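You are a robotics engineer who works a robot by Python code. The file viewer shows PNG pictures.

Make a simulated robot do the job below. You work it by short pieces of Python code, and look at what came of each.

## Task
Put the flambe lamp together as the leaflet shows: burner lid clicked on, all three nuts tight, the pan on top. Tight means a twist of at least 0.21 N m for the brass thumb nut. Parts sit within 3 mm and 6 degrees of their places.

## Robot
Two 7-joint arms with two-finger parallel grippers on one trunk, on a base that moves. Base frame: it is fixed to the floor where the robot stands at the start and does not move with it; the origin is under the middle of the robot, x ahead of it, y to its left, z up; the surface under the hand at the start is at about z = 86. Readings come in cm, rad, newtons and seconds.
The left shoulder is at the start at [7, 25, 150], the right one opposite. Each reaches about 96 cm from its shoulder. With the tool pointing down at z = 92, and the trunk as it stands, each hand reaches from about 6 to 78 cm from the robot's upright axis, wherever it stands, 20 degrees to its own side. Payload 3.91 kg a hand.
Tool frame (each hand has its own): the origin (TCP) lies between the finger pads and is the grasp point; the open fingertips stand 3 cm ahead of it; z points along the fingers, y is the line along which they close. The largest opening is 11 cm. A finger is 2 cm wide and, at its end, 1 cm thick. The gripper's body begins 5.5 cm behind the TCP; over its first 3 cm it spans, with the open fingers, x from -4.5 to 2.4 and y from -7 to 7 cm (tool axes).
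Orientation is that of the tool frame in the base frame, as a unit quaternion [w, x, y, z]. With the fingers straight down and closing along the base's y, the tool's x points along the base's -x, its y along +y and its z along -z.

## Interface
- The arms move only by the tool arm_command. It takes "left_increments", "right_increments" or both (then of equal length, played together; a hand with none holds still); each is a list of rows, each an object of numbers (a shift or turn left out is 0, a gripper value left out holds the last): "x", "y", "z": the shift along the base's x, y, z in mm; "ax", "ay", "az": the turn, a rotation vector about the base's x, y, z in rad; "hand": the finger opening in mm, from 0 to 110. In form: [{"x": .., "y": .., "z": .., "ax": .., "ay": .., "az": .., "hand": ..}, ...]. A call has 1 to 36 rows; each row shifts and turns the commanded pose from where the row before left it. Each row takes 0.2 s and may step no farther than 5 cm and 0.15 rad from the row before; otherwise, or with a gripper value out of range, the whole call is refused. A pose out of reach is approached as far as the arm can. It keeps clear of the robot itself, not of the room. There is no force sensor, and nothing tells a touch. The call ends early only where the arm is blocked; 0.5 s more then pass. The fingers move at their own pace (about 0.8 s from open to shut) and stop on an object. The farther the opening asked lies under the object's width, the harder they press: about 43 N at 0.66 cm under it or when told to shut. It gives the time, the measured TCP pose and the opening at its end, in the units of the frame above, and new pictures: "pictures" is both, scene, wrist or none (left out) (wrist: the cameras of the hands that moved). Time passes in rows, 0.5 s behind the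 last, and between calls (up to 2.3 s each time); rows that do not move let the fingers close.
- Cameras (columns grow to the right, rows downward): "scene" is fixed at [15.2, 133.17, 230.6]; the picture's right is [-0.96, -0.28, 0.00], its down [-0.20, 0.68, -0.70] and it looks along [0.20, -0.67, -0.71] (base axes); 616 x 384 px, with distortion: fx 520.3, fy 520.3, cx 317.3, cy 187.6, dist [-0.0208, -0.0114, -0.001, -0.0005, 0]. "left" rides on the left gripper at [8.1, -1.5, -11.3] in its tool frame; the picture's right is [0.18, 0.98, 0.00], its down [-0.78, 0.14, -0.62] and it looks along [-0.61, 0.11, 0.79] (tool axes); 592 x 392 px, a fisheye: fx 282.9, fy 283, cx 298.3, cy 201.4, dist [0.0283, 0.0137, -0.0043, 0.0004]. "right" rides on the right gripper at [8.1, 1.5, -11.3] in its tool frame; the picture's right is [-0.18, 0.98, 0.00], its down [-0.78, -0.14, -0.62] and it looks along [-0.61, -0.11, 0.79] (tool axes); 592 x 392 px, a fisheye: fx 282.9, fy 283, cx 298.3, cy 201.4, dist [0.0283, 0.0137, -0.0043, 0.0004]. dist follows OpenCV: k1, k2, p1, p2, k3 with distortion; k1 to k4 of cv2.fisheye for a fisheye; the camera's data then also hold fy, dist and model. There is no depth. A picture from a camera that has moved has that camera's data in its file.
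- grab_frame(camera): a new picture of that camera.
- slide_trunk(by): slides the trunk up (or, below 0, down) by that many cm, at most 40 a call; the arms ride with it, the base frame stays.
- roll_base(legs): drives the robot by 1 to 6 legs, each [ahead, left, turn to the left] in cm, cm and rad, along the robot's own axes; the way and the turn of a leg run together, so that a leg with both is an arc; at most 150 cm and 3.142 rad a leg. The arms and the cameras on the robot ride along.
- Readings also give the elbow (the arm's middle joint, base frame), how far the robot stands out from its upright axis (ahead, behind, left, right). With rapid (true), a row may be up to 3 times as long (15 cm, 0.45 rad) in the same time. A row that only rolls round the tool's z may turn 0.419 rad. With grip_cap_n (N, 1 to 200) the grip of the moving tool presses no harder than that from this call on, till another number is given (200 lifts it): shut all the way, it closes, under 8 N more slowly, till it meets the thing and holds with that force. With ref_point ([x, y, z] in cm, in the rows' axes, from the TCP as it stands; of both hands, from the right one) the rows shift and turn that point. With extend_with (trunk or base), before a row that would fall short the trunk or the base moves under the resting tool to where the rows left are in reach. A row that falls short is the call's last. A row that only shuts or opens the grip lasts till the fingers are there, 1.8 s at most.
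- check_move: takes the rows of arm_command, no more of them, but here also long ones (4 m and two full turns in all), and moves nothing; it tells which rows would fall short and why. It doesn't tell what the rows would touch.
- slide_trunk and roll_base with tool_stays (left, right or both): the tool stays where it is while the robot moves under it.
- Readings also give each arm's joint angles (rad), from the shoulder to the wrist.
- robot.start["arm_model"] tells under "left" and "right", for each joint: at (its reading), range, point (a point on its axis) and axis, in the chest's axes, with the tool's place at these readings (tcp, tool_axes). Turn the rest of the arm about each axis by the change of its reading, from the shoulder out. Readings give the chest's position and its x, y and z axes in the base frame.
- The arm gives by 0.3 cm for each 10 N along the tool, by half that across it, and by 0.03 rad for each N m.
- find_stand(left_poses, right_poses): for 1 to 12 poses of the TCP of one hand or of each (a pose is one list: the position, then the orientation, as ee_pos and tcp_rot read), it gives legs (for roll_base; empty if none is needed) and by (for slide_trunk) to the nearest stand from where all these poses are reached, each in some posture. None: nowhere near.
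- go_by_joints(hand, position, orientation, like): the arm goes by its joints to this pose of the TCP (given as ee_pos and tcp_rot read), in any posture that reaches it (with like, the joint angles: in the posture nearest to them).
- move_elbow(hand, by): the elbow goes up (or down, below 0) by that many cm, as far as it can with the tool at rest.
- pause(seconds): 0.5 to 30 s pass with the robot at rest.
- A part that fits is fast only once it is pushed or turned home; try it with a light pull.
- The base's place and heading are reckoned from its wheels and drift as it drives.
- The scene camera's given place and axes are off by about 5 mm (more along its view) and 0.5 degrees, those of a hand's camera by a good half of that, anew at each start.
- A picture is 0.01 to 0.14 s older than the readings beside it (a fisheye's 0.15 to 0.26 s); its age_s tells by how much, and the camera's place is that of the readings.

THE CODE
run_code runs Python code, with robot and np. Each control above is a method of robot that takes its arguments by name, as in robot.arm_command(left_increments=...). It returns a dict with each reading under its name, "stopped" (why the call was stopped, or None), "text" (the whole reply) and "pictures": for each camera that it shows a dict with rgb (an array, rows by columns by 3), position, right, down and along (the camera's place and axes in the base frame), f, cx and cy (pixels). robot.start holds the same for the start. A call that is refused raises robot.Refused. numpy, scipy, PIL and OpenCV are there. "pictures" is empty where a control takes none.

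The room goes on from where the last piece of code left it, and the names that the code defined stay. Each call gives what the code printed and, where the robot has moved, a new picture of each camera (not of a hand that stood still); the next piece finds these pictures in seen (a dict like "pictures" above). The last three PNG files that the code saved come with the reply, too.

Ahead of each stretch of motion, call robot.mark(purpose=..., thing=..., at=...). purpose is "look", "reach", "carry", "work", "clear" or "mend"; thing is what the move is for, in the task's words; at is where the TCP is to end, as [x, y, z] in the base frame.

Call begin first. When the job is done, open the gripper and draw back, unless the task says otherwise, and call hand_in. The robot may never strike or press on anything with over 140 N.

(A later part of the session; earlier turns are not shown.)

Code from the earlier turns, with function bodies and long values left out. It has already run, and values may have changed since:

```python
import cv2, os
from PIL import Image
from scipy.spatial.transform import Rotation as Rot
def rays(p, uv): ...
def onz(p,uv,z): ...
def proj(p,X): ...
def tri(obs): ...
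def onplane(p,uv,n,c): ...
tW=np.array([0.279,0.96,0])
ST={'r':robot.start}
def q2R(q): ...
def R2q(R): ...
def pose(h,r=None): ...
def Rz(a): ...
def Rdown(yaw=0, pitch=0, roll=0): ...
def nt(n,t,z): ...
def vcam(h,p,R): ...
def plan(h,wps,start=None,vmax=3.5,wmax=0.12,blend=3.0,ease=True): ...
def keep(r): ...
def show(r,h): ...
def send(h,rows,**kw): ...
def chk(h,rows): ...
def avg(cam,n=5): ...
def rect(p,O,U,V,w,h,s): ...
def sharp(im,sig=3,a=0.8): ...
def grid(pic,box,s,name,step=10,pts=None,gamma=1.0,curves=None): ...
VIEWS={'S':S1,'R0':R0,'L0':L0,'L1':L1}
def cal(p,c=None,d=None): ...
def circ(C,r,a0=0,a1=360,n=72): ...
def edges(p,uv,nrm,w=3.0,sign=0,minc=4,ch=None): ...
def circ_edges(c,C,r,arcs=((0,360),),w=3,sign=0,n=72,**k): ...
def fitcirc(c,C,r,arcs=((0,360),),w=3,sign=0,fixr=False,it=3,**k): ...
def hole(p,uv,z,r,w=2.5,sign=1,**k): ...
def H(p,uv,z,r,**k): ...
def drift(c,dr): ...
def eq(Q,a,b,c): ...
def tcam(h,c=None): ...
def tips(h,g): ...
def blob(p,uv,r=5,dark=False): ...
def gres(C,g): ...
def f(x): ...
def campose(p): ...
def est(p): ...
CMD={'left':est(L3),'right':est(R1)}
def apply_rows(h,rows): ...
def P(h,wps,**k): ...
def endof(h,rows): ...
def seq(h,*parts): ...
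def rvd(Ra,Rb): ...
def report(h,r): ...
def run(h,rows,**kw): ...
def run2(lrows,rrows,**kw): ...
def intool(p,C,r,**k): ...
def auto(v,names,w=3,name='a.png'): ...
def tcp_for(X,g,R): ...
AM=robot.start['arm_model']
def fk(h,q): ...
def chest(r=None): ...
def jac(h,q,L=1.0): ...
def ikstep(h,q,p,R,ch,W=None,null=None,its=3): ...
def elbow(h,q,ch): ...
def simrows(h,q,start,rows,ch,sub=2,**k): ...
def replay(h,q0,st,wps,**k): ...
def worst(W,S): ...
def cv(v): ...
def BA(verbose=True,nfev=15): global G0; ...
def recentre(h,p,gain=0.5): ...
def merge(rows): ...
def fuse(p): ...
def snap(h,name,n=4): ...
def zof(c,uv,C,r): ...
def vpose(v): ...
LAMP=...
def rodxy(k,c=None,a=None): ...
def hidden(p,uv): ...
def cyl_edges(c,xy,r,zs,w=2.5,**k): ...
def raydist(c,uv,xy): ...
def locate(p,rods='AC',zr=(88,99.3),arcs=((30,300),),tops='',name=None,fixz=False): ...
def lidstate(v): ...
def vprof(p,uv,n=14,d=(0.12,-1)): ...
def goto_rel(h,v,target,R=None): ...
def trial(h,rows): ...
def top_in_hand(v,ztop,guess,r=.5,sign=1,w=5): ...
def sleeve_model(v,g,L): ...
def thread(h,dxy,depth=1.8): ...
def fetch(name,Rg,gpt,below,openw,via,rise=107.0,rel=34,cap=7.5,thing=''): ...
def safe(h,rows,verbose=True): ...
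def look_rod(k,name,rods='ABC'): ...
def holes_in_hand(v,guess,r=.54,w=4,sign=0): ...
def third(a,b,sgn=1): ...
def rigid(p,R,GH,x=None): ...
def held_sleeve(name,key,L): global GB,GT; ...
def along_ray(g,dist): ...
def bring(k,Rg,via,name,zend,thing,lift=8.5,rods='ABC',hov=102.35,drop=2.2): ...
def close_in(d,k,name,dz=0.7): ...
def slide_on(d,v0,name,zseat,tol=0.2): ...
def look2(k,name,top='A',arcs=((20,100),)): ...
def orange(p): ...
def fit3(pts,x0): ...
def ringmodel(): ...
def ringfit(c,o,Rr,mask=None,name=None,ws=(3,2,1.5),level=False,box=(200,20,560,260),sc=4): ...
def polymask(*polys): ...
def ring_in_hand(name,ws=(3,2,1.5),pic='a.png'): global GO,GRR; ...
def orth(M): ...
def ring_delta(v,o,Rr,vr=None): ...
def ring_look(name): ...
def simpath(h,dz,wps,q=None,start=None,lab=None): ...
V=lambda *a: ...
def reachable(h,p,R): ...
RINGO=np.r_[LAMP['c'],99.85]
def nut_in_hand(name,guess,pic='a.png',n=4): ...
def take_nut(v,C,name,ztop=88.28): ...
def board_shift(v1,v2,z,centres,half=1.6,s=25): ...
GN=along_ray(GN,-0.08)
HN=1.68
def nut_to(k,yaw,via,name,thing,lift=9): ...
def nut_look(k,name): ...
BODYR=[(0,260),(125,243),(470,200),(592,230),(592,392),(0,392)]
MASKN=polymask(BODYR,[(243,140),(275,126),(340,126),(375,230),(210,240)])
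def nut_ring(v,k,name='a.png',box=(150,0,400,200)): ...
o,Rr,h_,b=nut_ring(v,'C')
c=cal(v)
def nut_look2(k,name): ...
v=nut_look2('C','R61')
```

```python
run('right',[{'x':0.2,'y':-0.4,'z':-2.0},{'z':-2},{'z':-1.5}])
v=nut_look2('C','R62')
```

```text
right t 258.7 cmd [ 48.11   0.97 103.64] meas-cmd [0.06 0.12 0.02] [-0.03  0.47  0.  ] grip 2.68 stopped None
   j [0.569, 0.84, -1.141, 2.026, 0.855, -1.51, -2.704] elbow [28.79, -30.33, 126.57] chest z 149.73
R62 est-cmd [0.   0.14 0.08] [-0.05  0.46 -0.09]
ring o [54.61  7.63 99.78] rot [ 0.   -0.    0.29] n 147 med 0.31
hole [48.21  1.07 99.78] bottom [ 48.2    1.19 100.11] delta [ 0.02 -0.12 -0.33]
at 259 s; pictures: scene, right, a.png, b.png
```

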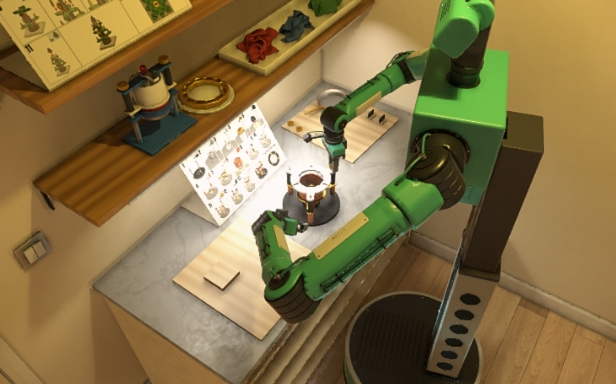

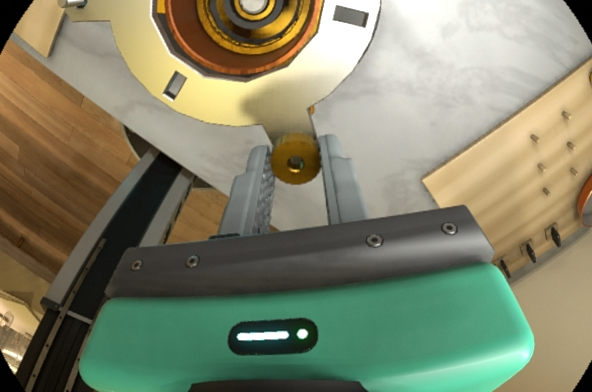

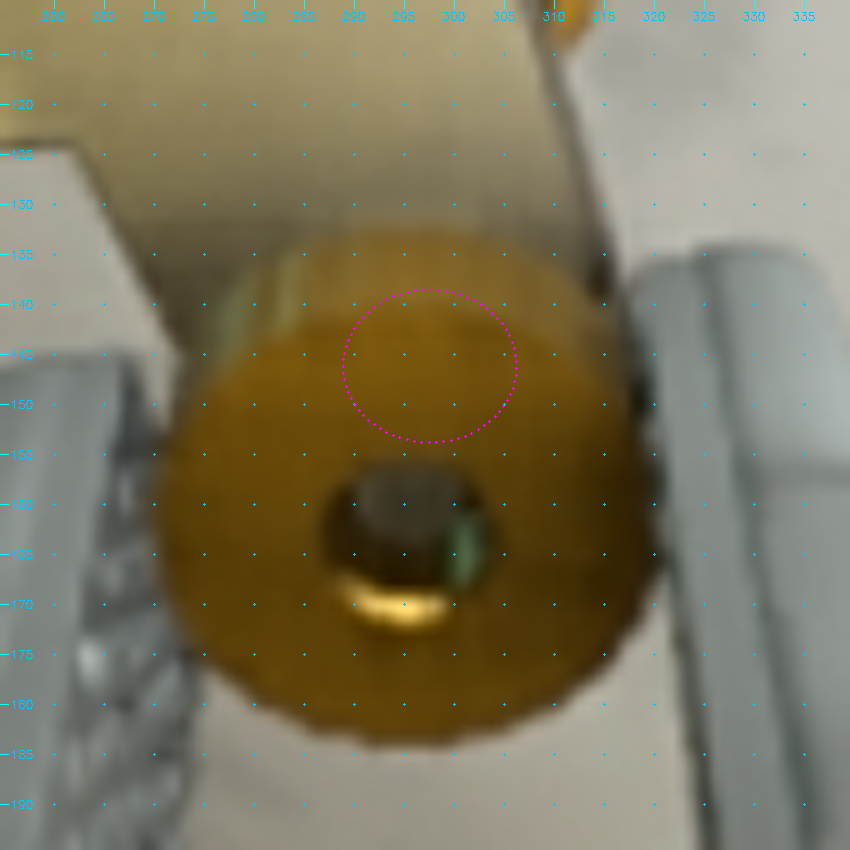

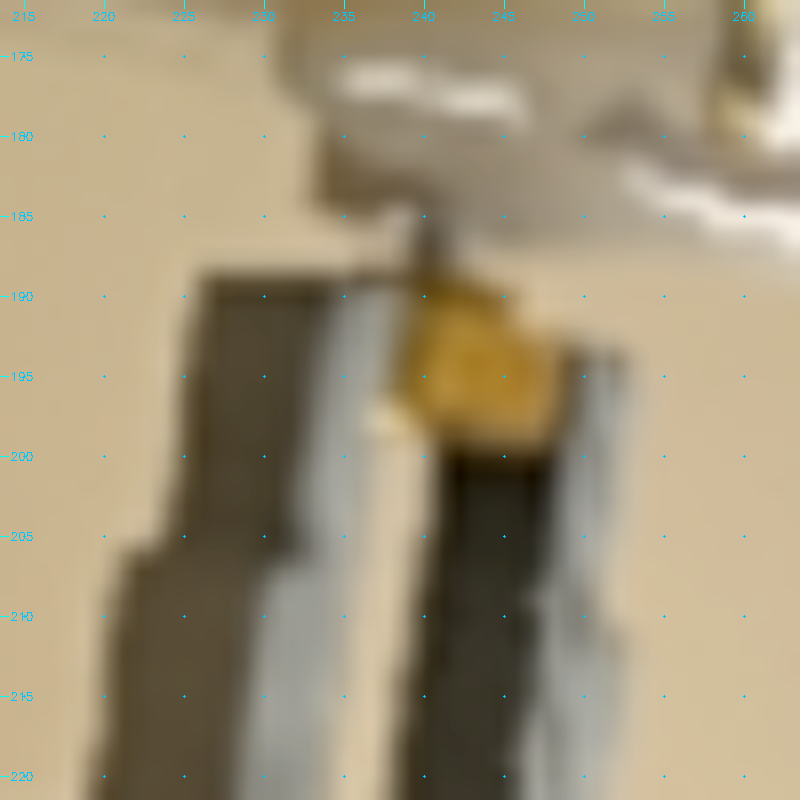

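```python
def screw_rows(deg,dz,g=None,step=0.147):
    g=GN if g is None else g
    n=int(np.ceil(np.radians(abs(deg))/step)); a=-np.radians(deg)/n; p,R=CMD['right']; rows=[]
    for i in range(n):
        R2=Rot.from_rotvec([0,0,a]).as_matrix()@R; d=(R@g-R2@g)*10; R=R2
        rows.append(dict(x=float(d[0]),y=float(d[1]),z=float(-dz*10/n),az=float(a)))
    return rows
def nut_state(k,name,box=(245,110,345,200)):
    v=snap('right',name); vl=avg('left'); VIEWS[name+'L']=vl; u=proj(cal(vl),np.r_[rodxy(k),101.38])[0]
    a=grid(v,box,8,None,step=10); b=grid(vl,(int(u[0])-25,int(u[1])-22,int(u[0])+25,int(u[1])+23),16,None,step=5,gamma=.8)
    Image.fromarray(np.concatenate([a,b],1)).save('a.png')
    ref=VIEWS['L32']['rgb']; f=lambda im:cv2.cvtColor(im[45:165,215:375],cv2.COLOR_RGB2GRAY).astype(np.float32)
    print('lamp shift in left view px',[np.round(cv2.phaseCorrelate(f(ref)[:,s],f(vl['rgb'])[:,s])[0],2) for s in(slice(0,40),slice(40,80),slice(110,160))])
    print([l for l in ST['r']['text'].split('\n') if 'allow a turn' in l]); return v
GN=np.array([0.13,-0.01,1.86])
robot.mark(purpose='work',thing='first brass nut: turn it clockwise until tight',at=[48.15,1.1,103.2])
run('right',[{'hand':0}]+screw_rows(120,0.12),grip_cap_n=18)
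v=nut_state('C','R63')
```

```text
right t 262.3 cmd [ 48.19   1.18 103.52] meas-cmd [-0.05 -0.03  0.3 ] [ 0.18 -0.32 -0.16] grip 2.65 stopped None
   j [0.222, 0.639, -0.681, 2.028, 0.639, -1.737, -0.859] elbow [21.35, -24.7, 118.09] chest z 149.9
R63 est-cmd [-0.07  0.08  0.24] [ 0.14 -0.31 -0.16]
lamp shift in left view px [array([0. , 0.6]), array([0.05, 1.03]), array([0.08, 0.77])]
["right joints allow a turn about the tool's z of: [3.142, -2.443]"]
at 262 s; pictures: scene, right, a.png
```

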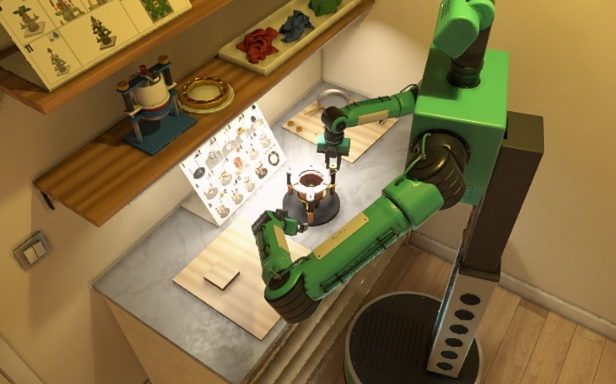

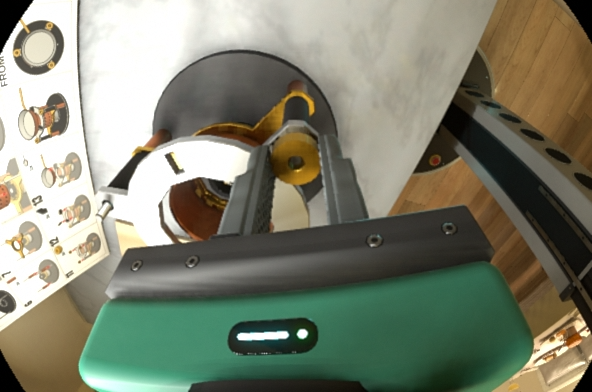

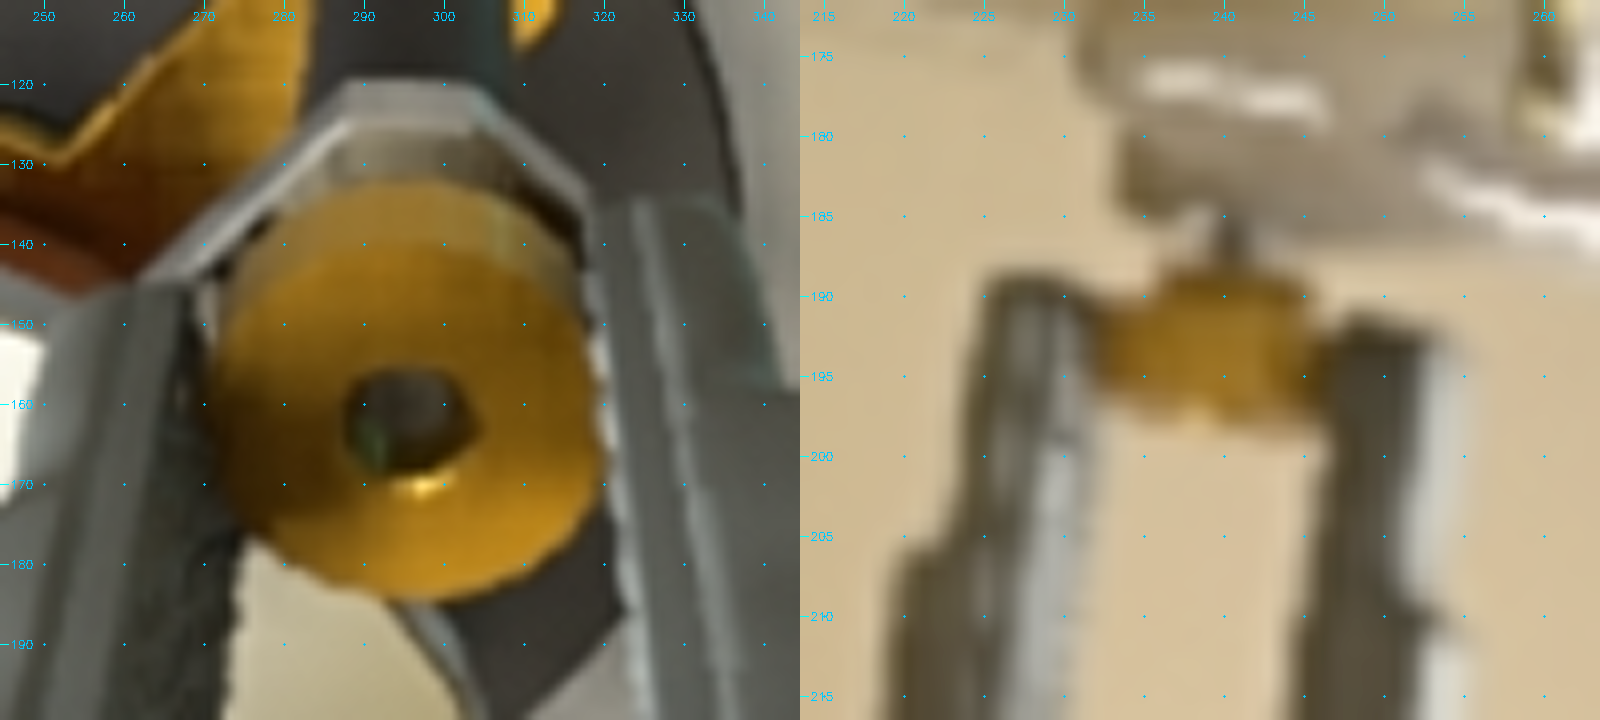

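```python
rows=screw_rows(170,0.12); trial('right',rows); print(robot.check_move(right_increments=rows)['text'][:300])
run('right',rows); v=nut_state('C','R64')
```

```text
margin [1.11 0.31 1.92 0.49 2.24 0.02 1.74] elbow t -16.9 z 110..118 shelf 18.9 end [-0.04 -0.09 -0.01  2.02 -0.1  -1.98  1.26]
every row is in reach
right t 266.8 cmd [ 48.25   0.93 103.4 ] meas-cmd [-0.1   0.17  0.24] [-0.16 -0.02 -0.15] grip 2.65 stopped None
   j [-0.045, -0.098, -0.009, 2.023, -0.108, -1.97, 1.257] elbow [12.97, 2.24, 110.0] chest z 149.92
R64 est-cmd [-0.05  0.18  0.21] [-0.16 -0.07 -0.21]
lamp shift in left view px [array([0.08, 0.64]), array([0.16, 1.25]), array([-0.  ,  0.79])]
["right joints allow a turn about the tool's z of: [0.175, -5.411]"]
at 267 s; pictures: scene, right, a.png
```

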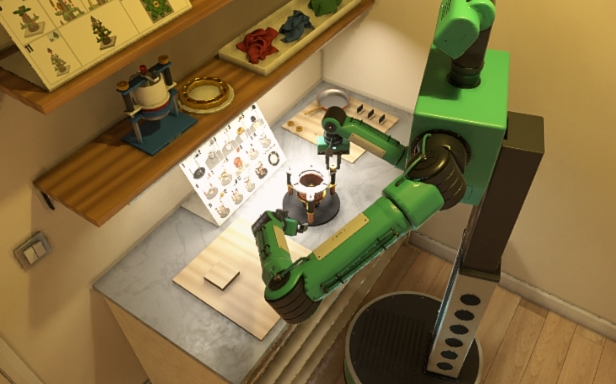

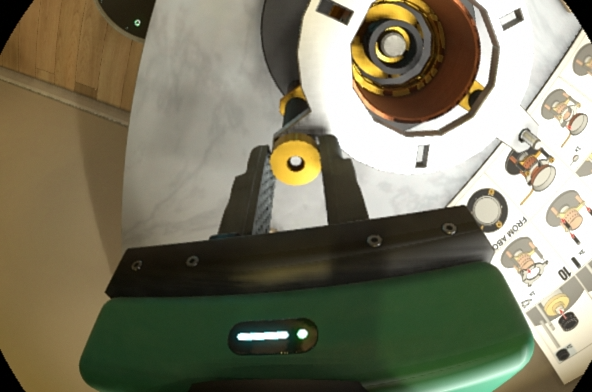

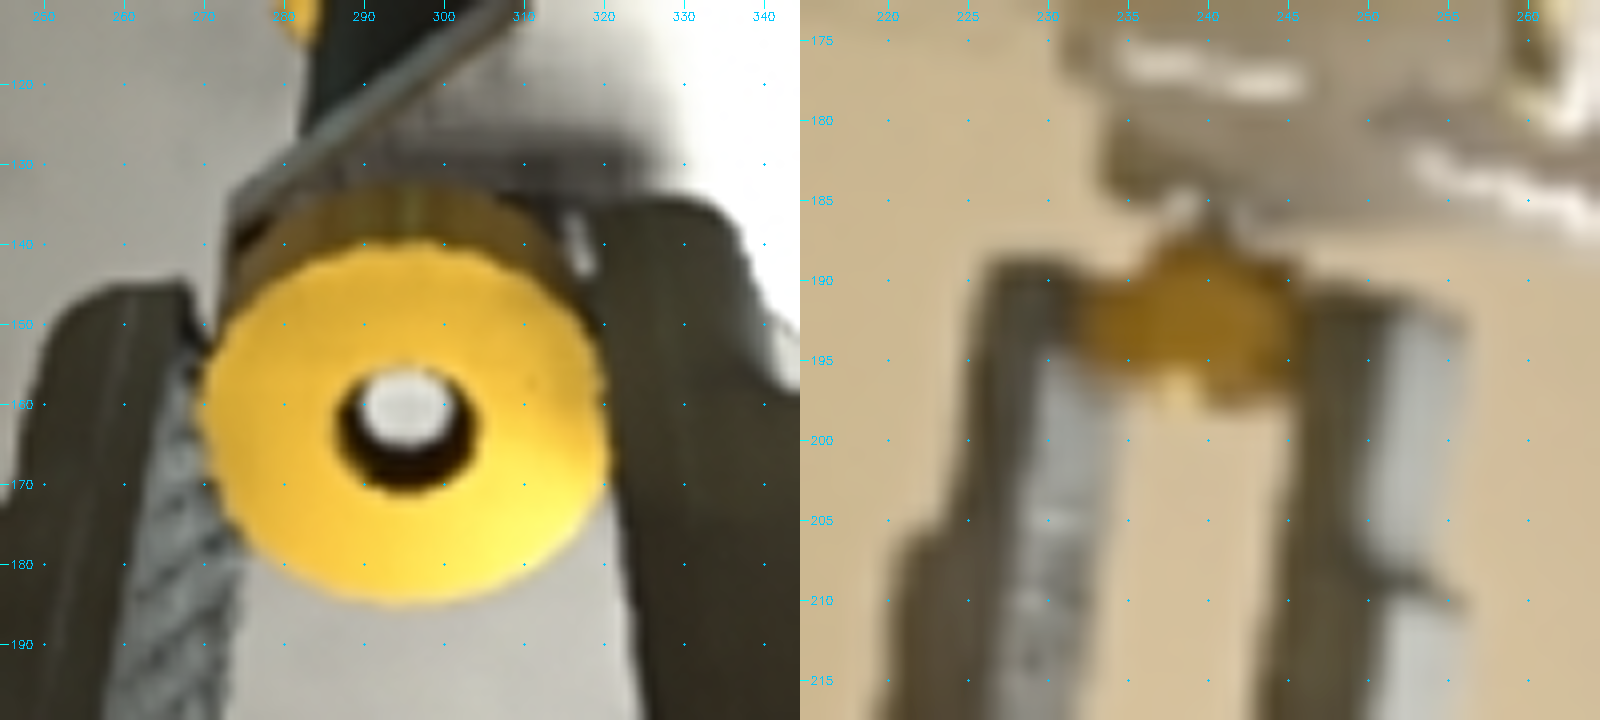

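```python
t=[grid(VIEWS[n],(280,148,310,178),20,None,step=5,gamma=.6) for n in('R62','R63','R64')]
t2=[grid(VIEWS[n+'L'],(226,178,256,208),20,None,step=5,gamma=.8) for n in('R62','R63','R64')]
Image.fromarray(np.concatenate([np.concatenate(t,1),np.concatenate(t2,1)],0)).save('a.png')
v=VIEWS['R64']
Ch,rh,E,e=intool(v,GN,.48,w=2.5,sign=1,arcs=((70,290),)); Co,ro,E2,e2=intool(v,GN,1.44,w=2.5,sign=-1,arcs=((-60,60),(140,220))); Cr,rr,E3,e3=intool(v,GN+[0.15,0,0],.32,w=2.5,sign=-1,arcs=((70,290),))
print(Ch,rh,Co,ro,Cr,rr,'depth',(Cr[0]-Co[0])*13.16/(8.1-Cr[0]))
```

```text
[ 0.12 -0.01  1.86] 0.47569138328886595 [ 0.12 -0.01  1.86] 1.4099055518230592 [0.32 0.03 1.86] 0.2944526655454647 depth 0.3252230652939817
at 267 s; pictures: a.png
```

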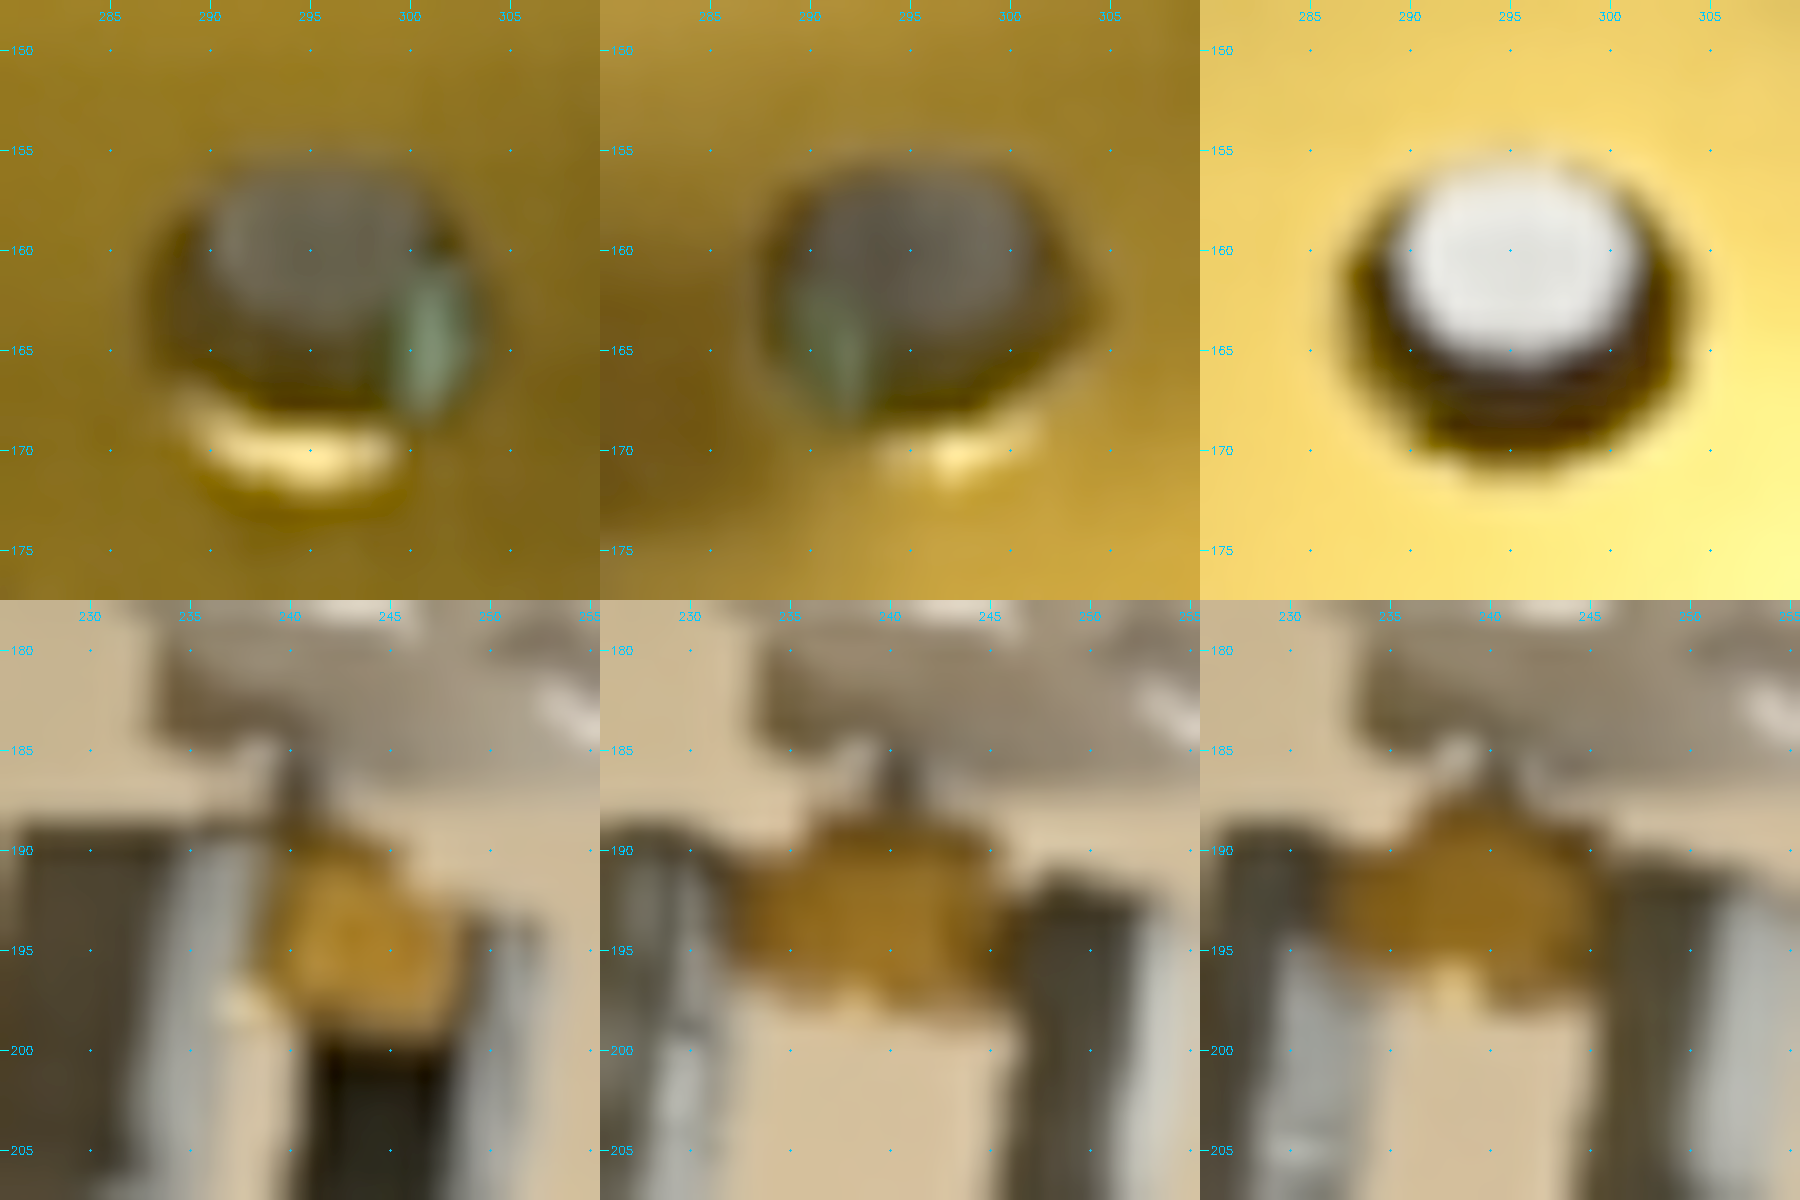

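```python
def roll(rad,step=0.415):
    n=int(np.ceil(abs(rad)/step)); ax=CMD['right'][1][:,2]*rad/n
    return [dict(ax=float(ax[0]),ay=float(ax[1]),az=float(ax[2])) for i in range(n)]
p,R=CMD['right']; d=R@[GN[0],GN[1],0]*10
rows=[{'hand':42},{'x':float(d[0]),'y':float(d[1]),'z':0.8}]+roll(-5.25)
print(robot.check_move(right_increments=rows[1:])['text'][:200])
run('right',rows)
v=nut_state('C','R65'); Co,ro,E2,e2=intool(v,V(0,0,1.86),1.42,w=4,sign=0,arcs=((130,230),(-50,50))); print(Co,ro,e2)
```

```text
every row is in reach
right t 270.5 cmd [ 48.21   1.05 103.48] meas-cmd [-0.09  0.03  0.03] [-0.03  0.36  0.23] grip 4.15 stopped None
   j [0.6, 0.843, -1.19, 2.016, 0.859, -1.482, -2.882] elbow [29.58, -30.7, 127.56] chest z 149.83
R65 est-cmd [-0.05  0.13 -0.02] [-0.02  0.32  0.16]
lamp shift in left view px [array([-0.21,  0.69]), array([-0.32,  1.21]), array([-0.09,  0.86])]
["right joints allow a turn about the tool's z of: [5.585, -0.175]"]
[-0.12 -0.11  1.86] 1.4095825291068365 0.01003093381316622
at 270 s; pictures: scene, right, a.png
```

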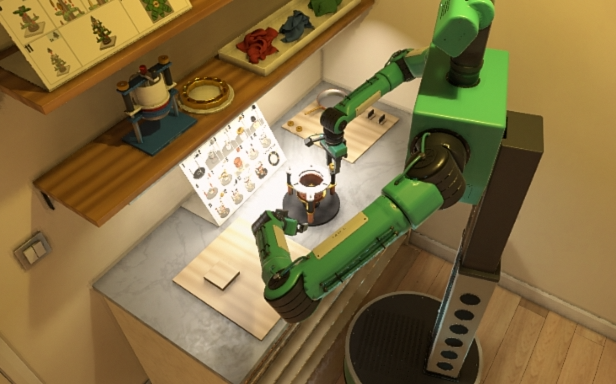

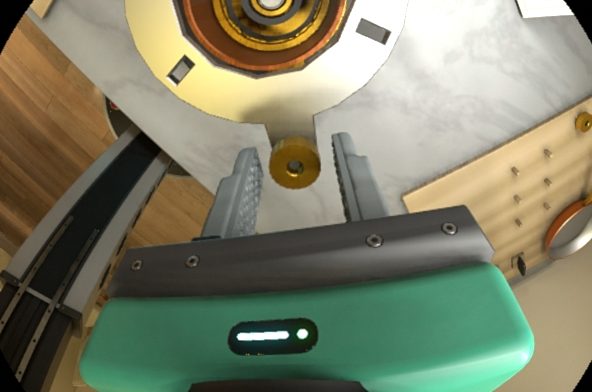

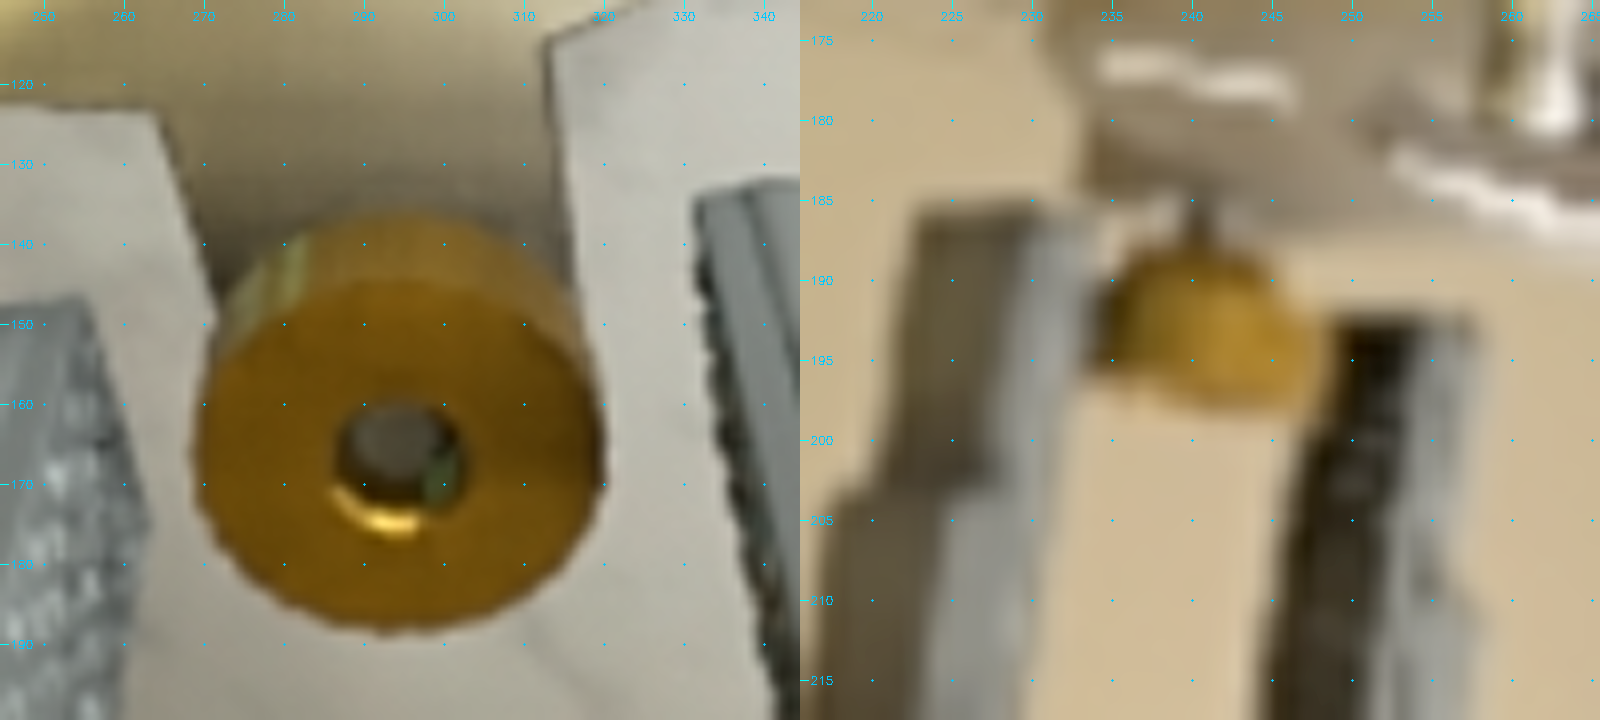

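```python
p,R=CMD['right']; d=R@[-0.06,-0.10,0]*10
run('right',[{'x':float(d[0]),'y':float(d[1]),'z':-0.3},{'hand':0}]+roll(2.7,0.3),grip_cap_n=16)
v=nut_state('C','R66')
```

```text
right t 274.2 cmd [ 48.1    1.07 103.45] meas-cmd [ 0.06  0.26 -0.07] [ 0.16 -0.03 -0.34] grip 2.67 stopped None
   j [0.164, 0.579, -0.599, 2.019, 0.581, -1.77, -0.508] elbow [19.89, -22.51, 116.52] chest z 149.79
R66 est-cmd [ 0.11  0.23 -0.15] [ 0.23 -0.02 -0.34]
lamp shift in left view px [array([-0.26,  0.67]), array([-0.41,  1.36]), array([-0.21,  0.88])]
["right joints allow a turn about the tool's z of: [2.793, -2.967]"]
at 274 s; pictures: scene, right, a.png
```

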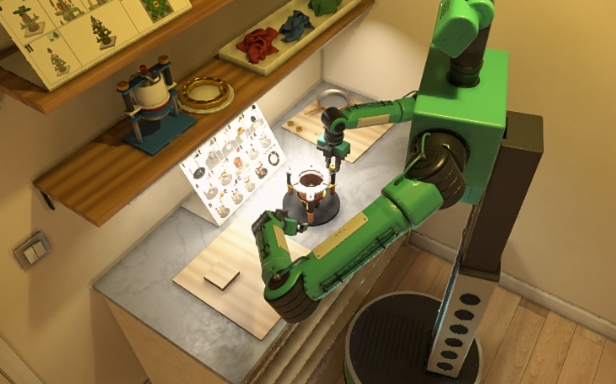

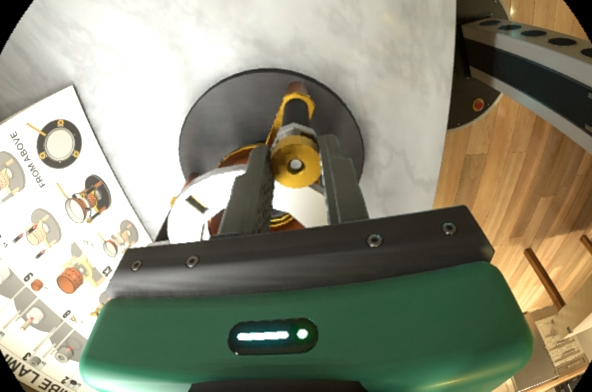

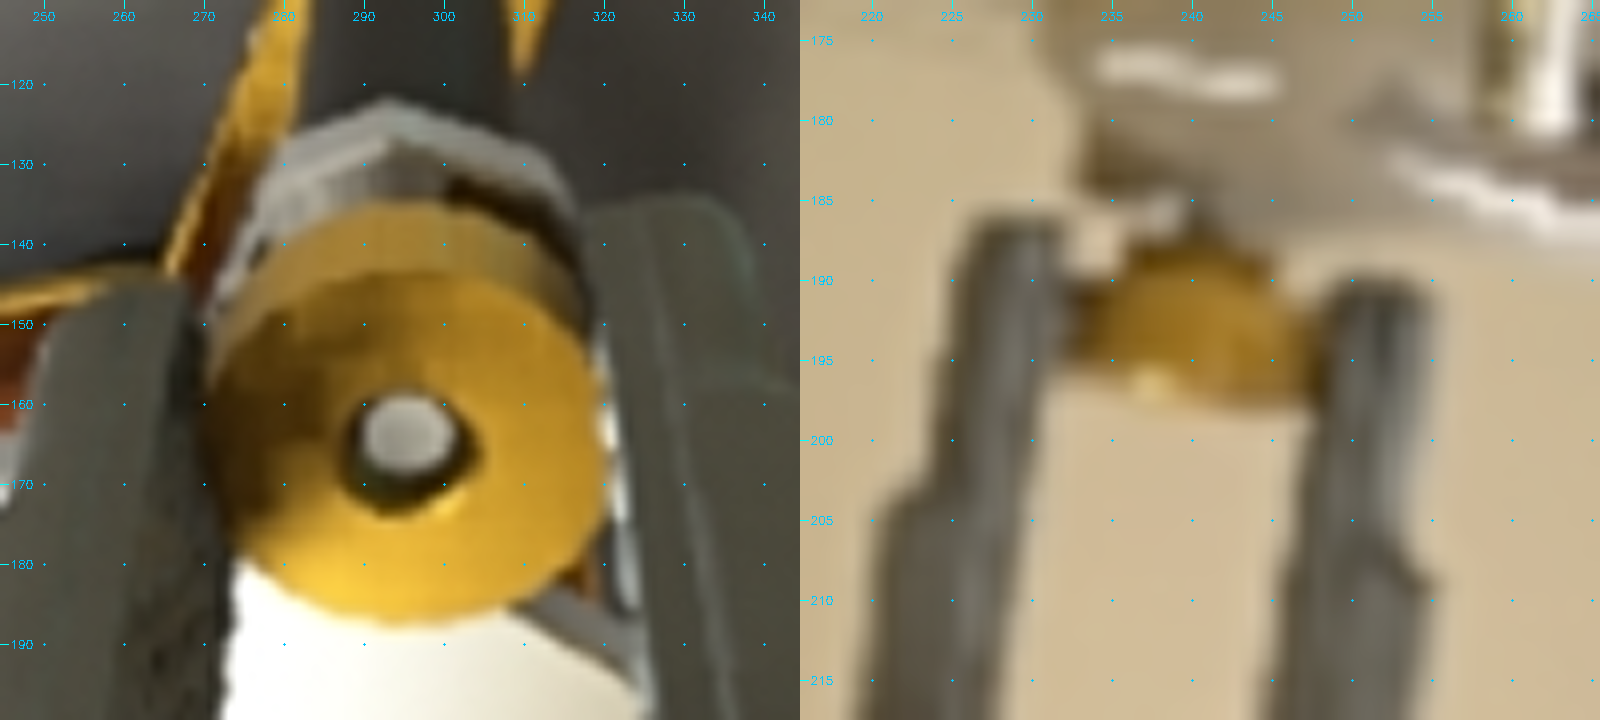

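```python
def rod_depth(v,g=V(0,0,1.8)):
    Co,ro,E2,e2=intool(v,g,1.41,w=4,sign=0,arcs=((125,235),(-55,55)))
    Cr,rr,E3,e3=intool(v,Co+[0.1,0,0],.3,w=3,sign=-1,arcs=((80,280),),fixr=True)
    print('nut',Co[:2],'r %.3f'%ro,'rod',Cr[:2],'e %.3f'%e3,len(E3),'depth %.3f'%((Cr[0]-Co[0])*13.1/(8.1-Cr[0]))); return Co
run('right',roll(2.65,0.3))
v=nut_state('C','R67')
for n in('R62','R63','R64','R65','R66','R67'): print(n,end=' '); rod_depth(VIEWS[n])
```

```text
right t 276.3 cmd [ 48.1    1.07 103.45] meas-cmd [ 0.05  0.21 -0.11] [-0.41  0.04 -0.29] grip 2.67 stopped None
   j [-0.052, -0.112, -0.005, 2.019, -0.127, -1.962, 1.346] elbow [12.75, 2.55, 110.18] chest z 149.93
R67 est-cmd [ 0.12  0.13 -0.09] [-0.41  0.   -0.3 ]
lamp shift in left view px [array([-0.24,  0.75]), array([-0.31,  1.45]), array([-0.35,  0.97])]
["right joints allow a turn about the tool's z of: [0.175, -5.585]"]
R62 nut [0.19 0.  ] r 1.377 rod [0.44 0.05] e 0.019 37 depth 0.424
R63 nut [0.18 0.01] r 1.388 rod [0.4  0.03] e 0.012 37 depth 0.379
R64 nut [0.17 0.01] r 1.397 rod [0.36 0.04] e 0.005 40 depth 0.330
R65 nut [-0.08 -0.11] r 1.404 rod [ 0.15 -0.08] e 0.019 40 depth 0.382
R66 nut [-0.02 -0.02] r 1.409 rod [0.16 0.  ] e 0.006 40 depth 0.294
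R67 nut [-0.04 -0.01] r 1.420 rod [0.09 0.01] e 0.007 40 depth 0.205
at 276 s; pictures: scene, right, a.png
```

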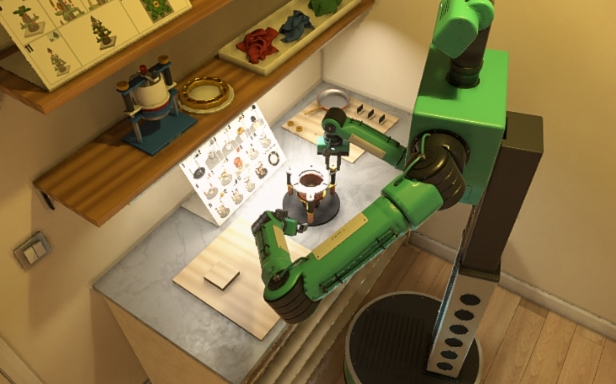

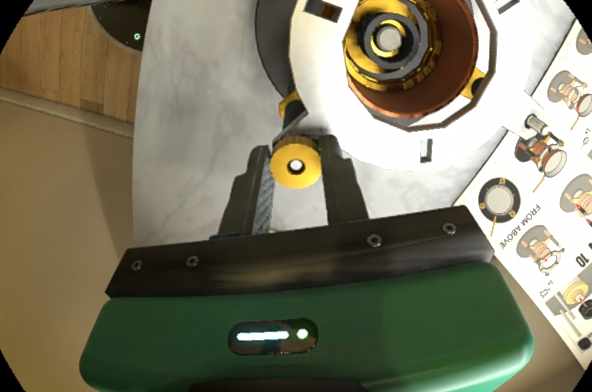

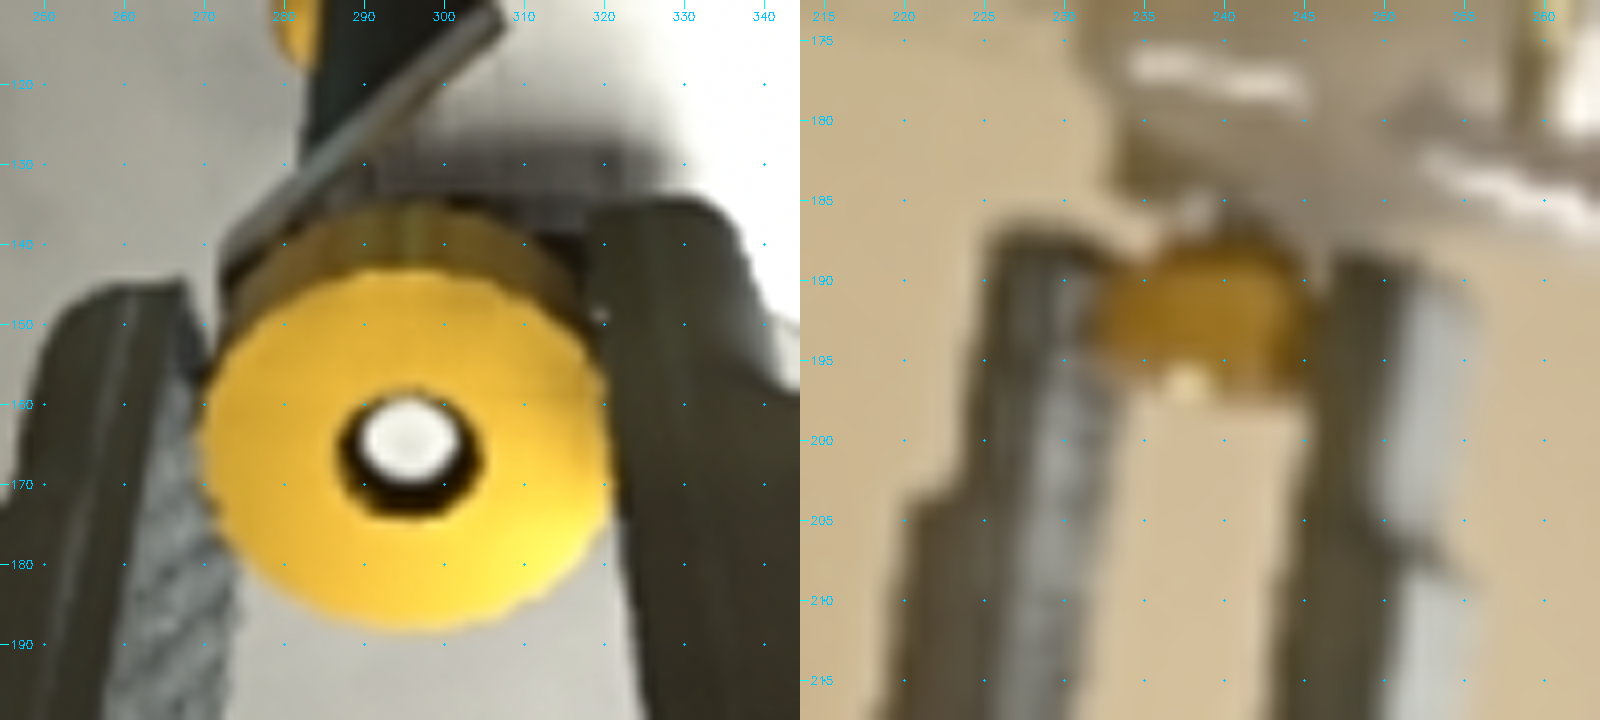

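```python
def nullmove(h,q,ch,dzel):
    q=np.array(q,float); p=ch[0]+ch[1]@fk(h,q)[0]; R=ch[1]@jac(h,q)[2]; z0=elbow(h,q,ch)[2]; prev=None
    for i in range(400):
        if (elbow(h,q,ch)[2]-z0-dzel)*np.sign(dzel)>=0: break
        n=np.linalg.svd(jac(h,q)[0])[2][-1]
        if prev is None: n=n*np.sign(n[1])*np.sign(dzel)
        elif n@prev<0: n=-n
        prev=n; q=ikstep(h,q+0.02*n,p,R,ch)
    return q
def rollrange(h,q,ch,sgn,m=0.1):
    q=np.array(q,float); p=ch[0]+ch[1]@fk(h,q)[0]; R=ch[1]@jac(h,q)[2]; rg=np.array(AM[h]['range']); a=0; Es=[]
    while a<12:
        R2=R@Rot.from_rotvec([0,0,0.05*sgn]).as_matrix(); q2=ikstep(h,q,p,R2,ch); mg=np.minimum(q2-rg[:,0],rg[:,1]-q2); mg0=np.minimum(q-rg[:,0],rg[:,1]-q)
        if np.any((mg<np.array([m,m,m,m,m,0.03,m]))&(mg<mg0)): break
        q,R=q2,R2; a+=0.05; Es.append(elbow(h,q,ch))
    return a,q,np.array(Es)
ch=chest(); q0=ST['r']['right_joint angles']
for X in (0,2,4,6,8,12):
    q=nullmove('right',q0,ch,X) if X else np.array(q0); a1,q1,E1=rollrange('right',q,ch,-1); a2,q2,E2=rollrange('right',q1,ch,1)
    print(X,q.round(2),'back %.2f'%a1,q1.round(2),E1[-1].round(0),'t %.1f'%(E1@tW).min(),'fwd %.2f'%a2,q2.round(2))
```

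```text
0 [-0.05 -0.11 -0.    2.02 -0.13 -1.96  1.35] back 5.35 [ 0.6   0.84 -1.19  2.02  0.85 -1.48 -2.87] [ 29. -30. 127.] t -20.9 fwd 6.00 [-0.04 -0.29  0.12  2.02 -0.31 -1.92  1.79]
2 [ 0.03  0.35 -0.36  2.02  0.36 -1.9   1.89] back 5.45 [ 0.85  0.88 -1.5   2.02  0.93 -1.34 -2.86] [ 33. -31. 132.] t -21.0 fwd 6.90 [-0.05 -0.04 -0.05  2.02 -0.06 -1.97  2.87]
4 [ 0.09  0.47 -0.48  2.02  0.47 -1.85  2.02] back 5.50 [ 0.92  0.88 -1.59  2.02  0.95 -1.3  -2.88] [ 34. -31. 134.] t -21.0 fwd 6.70 [-0.02  0.17 -0.21  2.02  0.17 -1.96  2.88]
6 [ 0.16  0.57 -0.59  2.02  0.57 -1.79  2.13] back 5.55 [ 0.99  0.88 -1.67  2.02  0.97 -1.26 -2.9 ] [ 35. -31. 135.] t -21.0 fwd 6.55 [ 0.03  0.35 -0.36  2.02  0.35 -1.9   2.88]
8 [ 0.22  0.64 -0.69  2.02  0.63 -1.73  2.21] back 5.55 [ 1.04  0.88 -1.74  2.02  0.98 -1.23 -2.88] [ 36. -31. 136.] t -21.0 fwd 6.40 [ 0.1   0.48 -0.49  2.02  0.48 -1.84  2.88]
12 [ 0.37  0.75 -0.9   2.02  0.75 -1.62  2.35] back 5.60 [ 1.17  0.85 -1.9   2.02  1.01 -1.15 -2.87] [ 38. -31. 139.] t -21.0 fwd 6.20 [ 0.28  0.69 -0.77  2.02  0.68 -1.69  2.87]
at 276 s; pictures: none, as the robot has not moved
```

```python
run('right',[{'hand':42}]+roll(-4.9))
r=keep(robot.move_elbow(hand='right',by=5)); report('right',r); print([l for l in r['text'].split('\n') if 'allow a turn' in l])
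def allow():
    l=[l for l in ST['r']['text'].split('\n') if 'right joints allow a turn' in l]
    return eval(l[0].split(':')[1]) if l else None
ch=chest(); a1,q1,_=rollrange('right',r['right_joint angles'],ch,-1); print(a1,q1,rollrange('right',q1,ch,1)[:2])
```

```text
right t 279.6 cmd [ 48.1    1.07 103.45] meas-cmd [0.07 0.15 0.05] [-0.08  0.45  0.3 ] grip 4.14 stopped None
   j [0.532, 0.824, -1.105, 2.019, 0.836, -1.522, -2.466] elbow [28.19, -30.01, 125.9] chest z 149.9
right t 280.6 cmd [ 48.1    1.07 103.45] meas-cmd [0.04 0.19 0.01] [ 0.03  0.47 -0.04] grip 4.14 stopped None
   j [0.766, 0.874, -1.4, 2.016, 0.915, -1.384, -2.347] elbow [31.94, -31.11, 130.67] chest z 150.09
[]
0.5499999999999999 [ 0.84  0.88 -1.49  2.02  0.94 -1.34 -2.86] (6.8999999999999835, array([-0.05, -0.05, -0.05,  2.02, -0.05, -1.97,  2.87]))
at 281 s; pictures: scene, right
```

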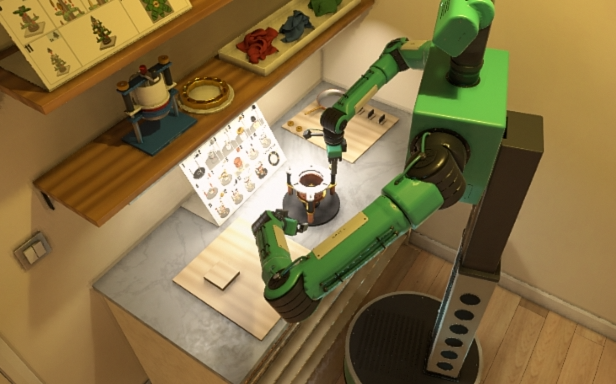

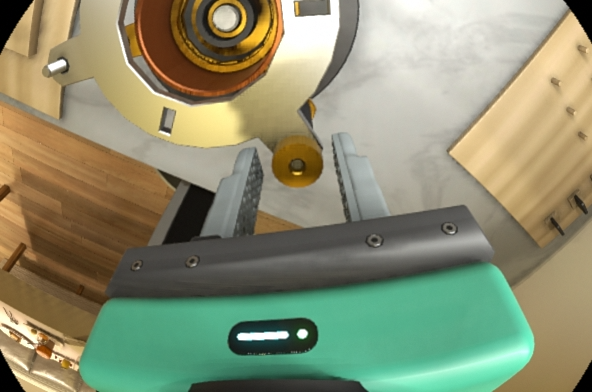

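```python
run('right',roll(-0.55)+[{'hand':0}]+roll(3.45,0.32),grip_cap_n=16)
v=nut_state('C','R68'); rod_depth(v)
```

```text
right t 285.8 cmd [ 48.1    1.07 103.45] meas-cmd [ 0.06  0.07 -0.15] [-0.08 -0.51 -0.53] grip 2.73 stopped None
   j [0.333, 0.733, -0.852, 2.025, 0.717, -1.639, 0.323] elbow [24.28, -27.37, 121.18] chest z 149.85
R68 est-cmd [ 0.08  0.13 -0.11] [-0.06 -0.48 -0.47]
lamp shift in left view px [array([-0.2 ,  0.64]), array([-0.31,  1.1 ]), array([-0.11,  0.8 ])]
["right joints allow a turn about the tool's z of: [3.665, -3.665]"]
nut [-0.   -0.02] r 1.434 rod [0.09 0.01] e 0.009 40 depth 0.149
at 286 s; pictures: scene, right, a.png
```

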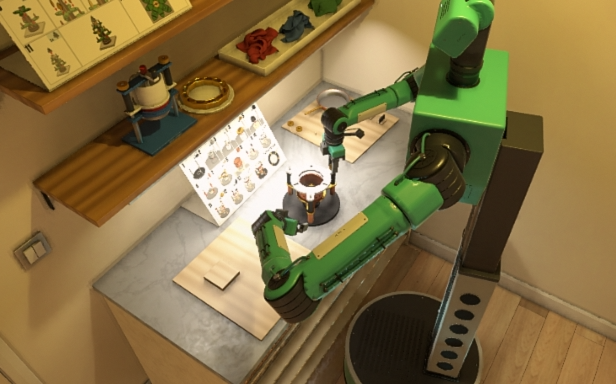

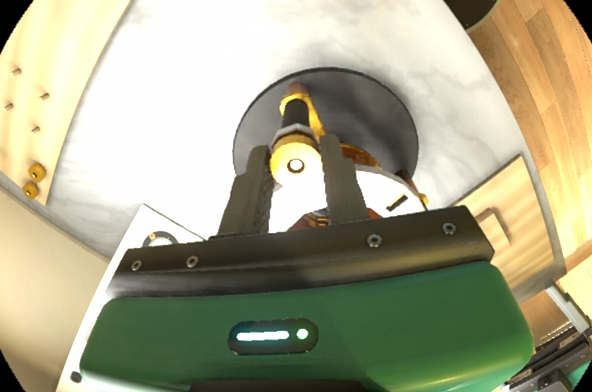

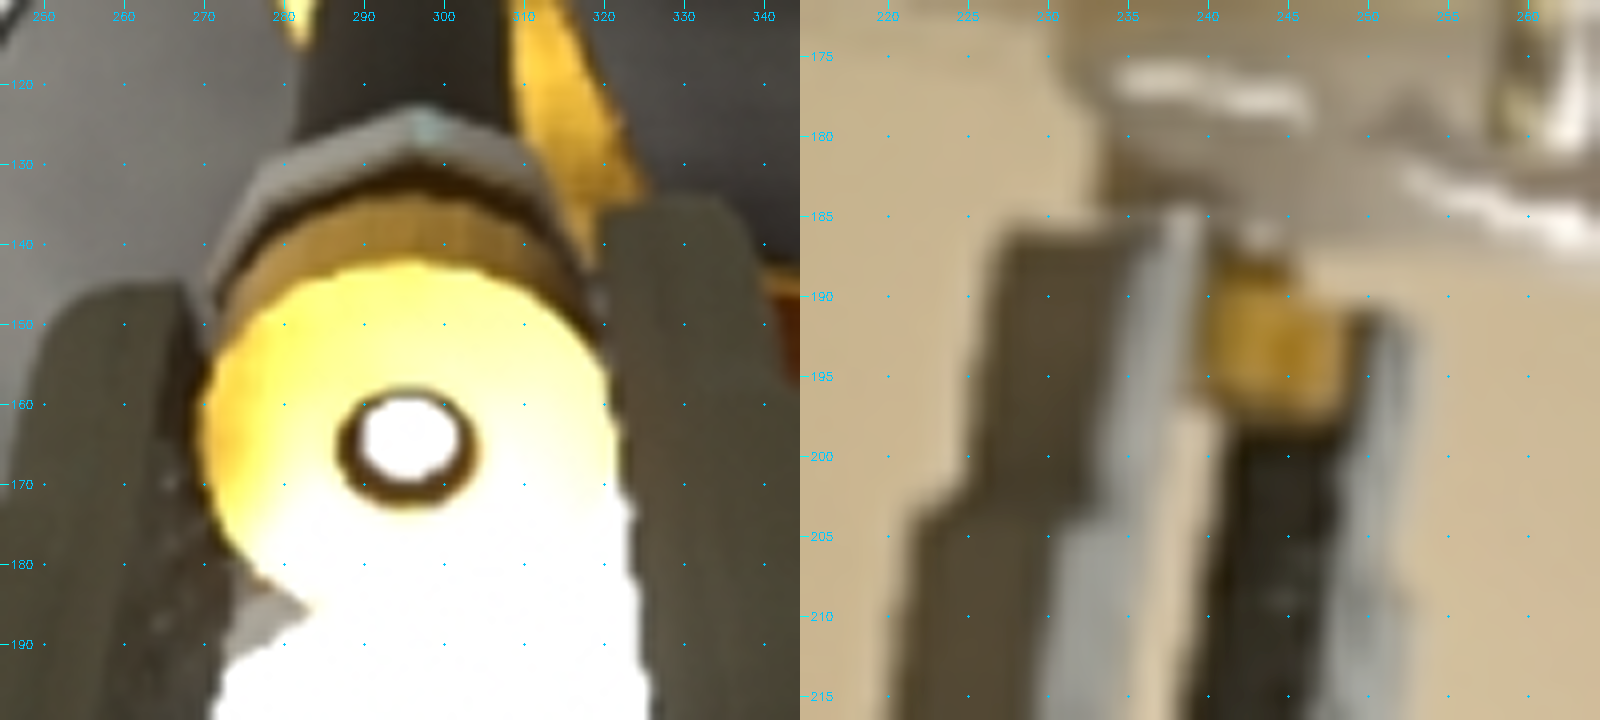

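```python
run('right',roll(1.75,0.3))
v=nut_state('C','R69'); rod_depth(v)
```

```text
right t 287.5 cmd [ 48.1    1.07 103.45] meas-cmd [ 0.03  0.1  -0.16] [-0.22 -0.13 -0.42] grip 2.72 stopped None
   j [0.068, 0.429, -0.433, 2.021, 0.429, -1.868, 1.728] elbow [17.31, -17.65, 113.27] chest z 149.84
R69 est-cmd [ 0.04  0.16 -0.17] [-0.25 -0.19 -0.41]
lamp shift in left view px [array([-0.33,  0.74]), array([-0.37,  1.33]), array([-0.38,  0.96])]
["right joints allow a turn about the tool's z of: [1.92, -5.411]"]
nut [-0.04 -0.  ] r 1.425 rod [0.04 0.01] e 0.009 40 depth 0.125
at 287 s; pictures: scene, right, a.png
```

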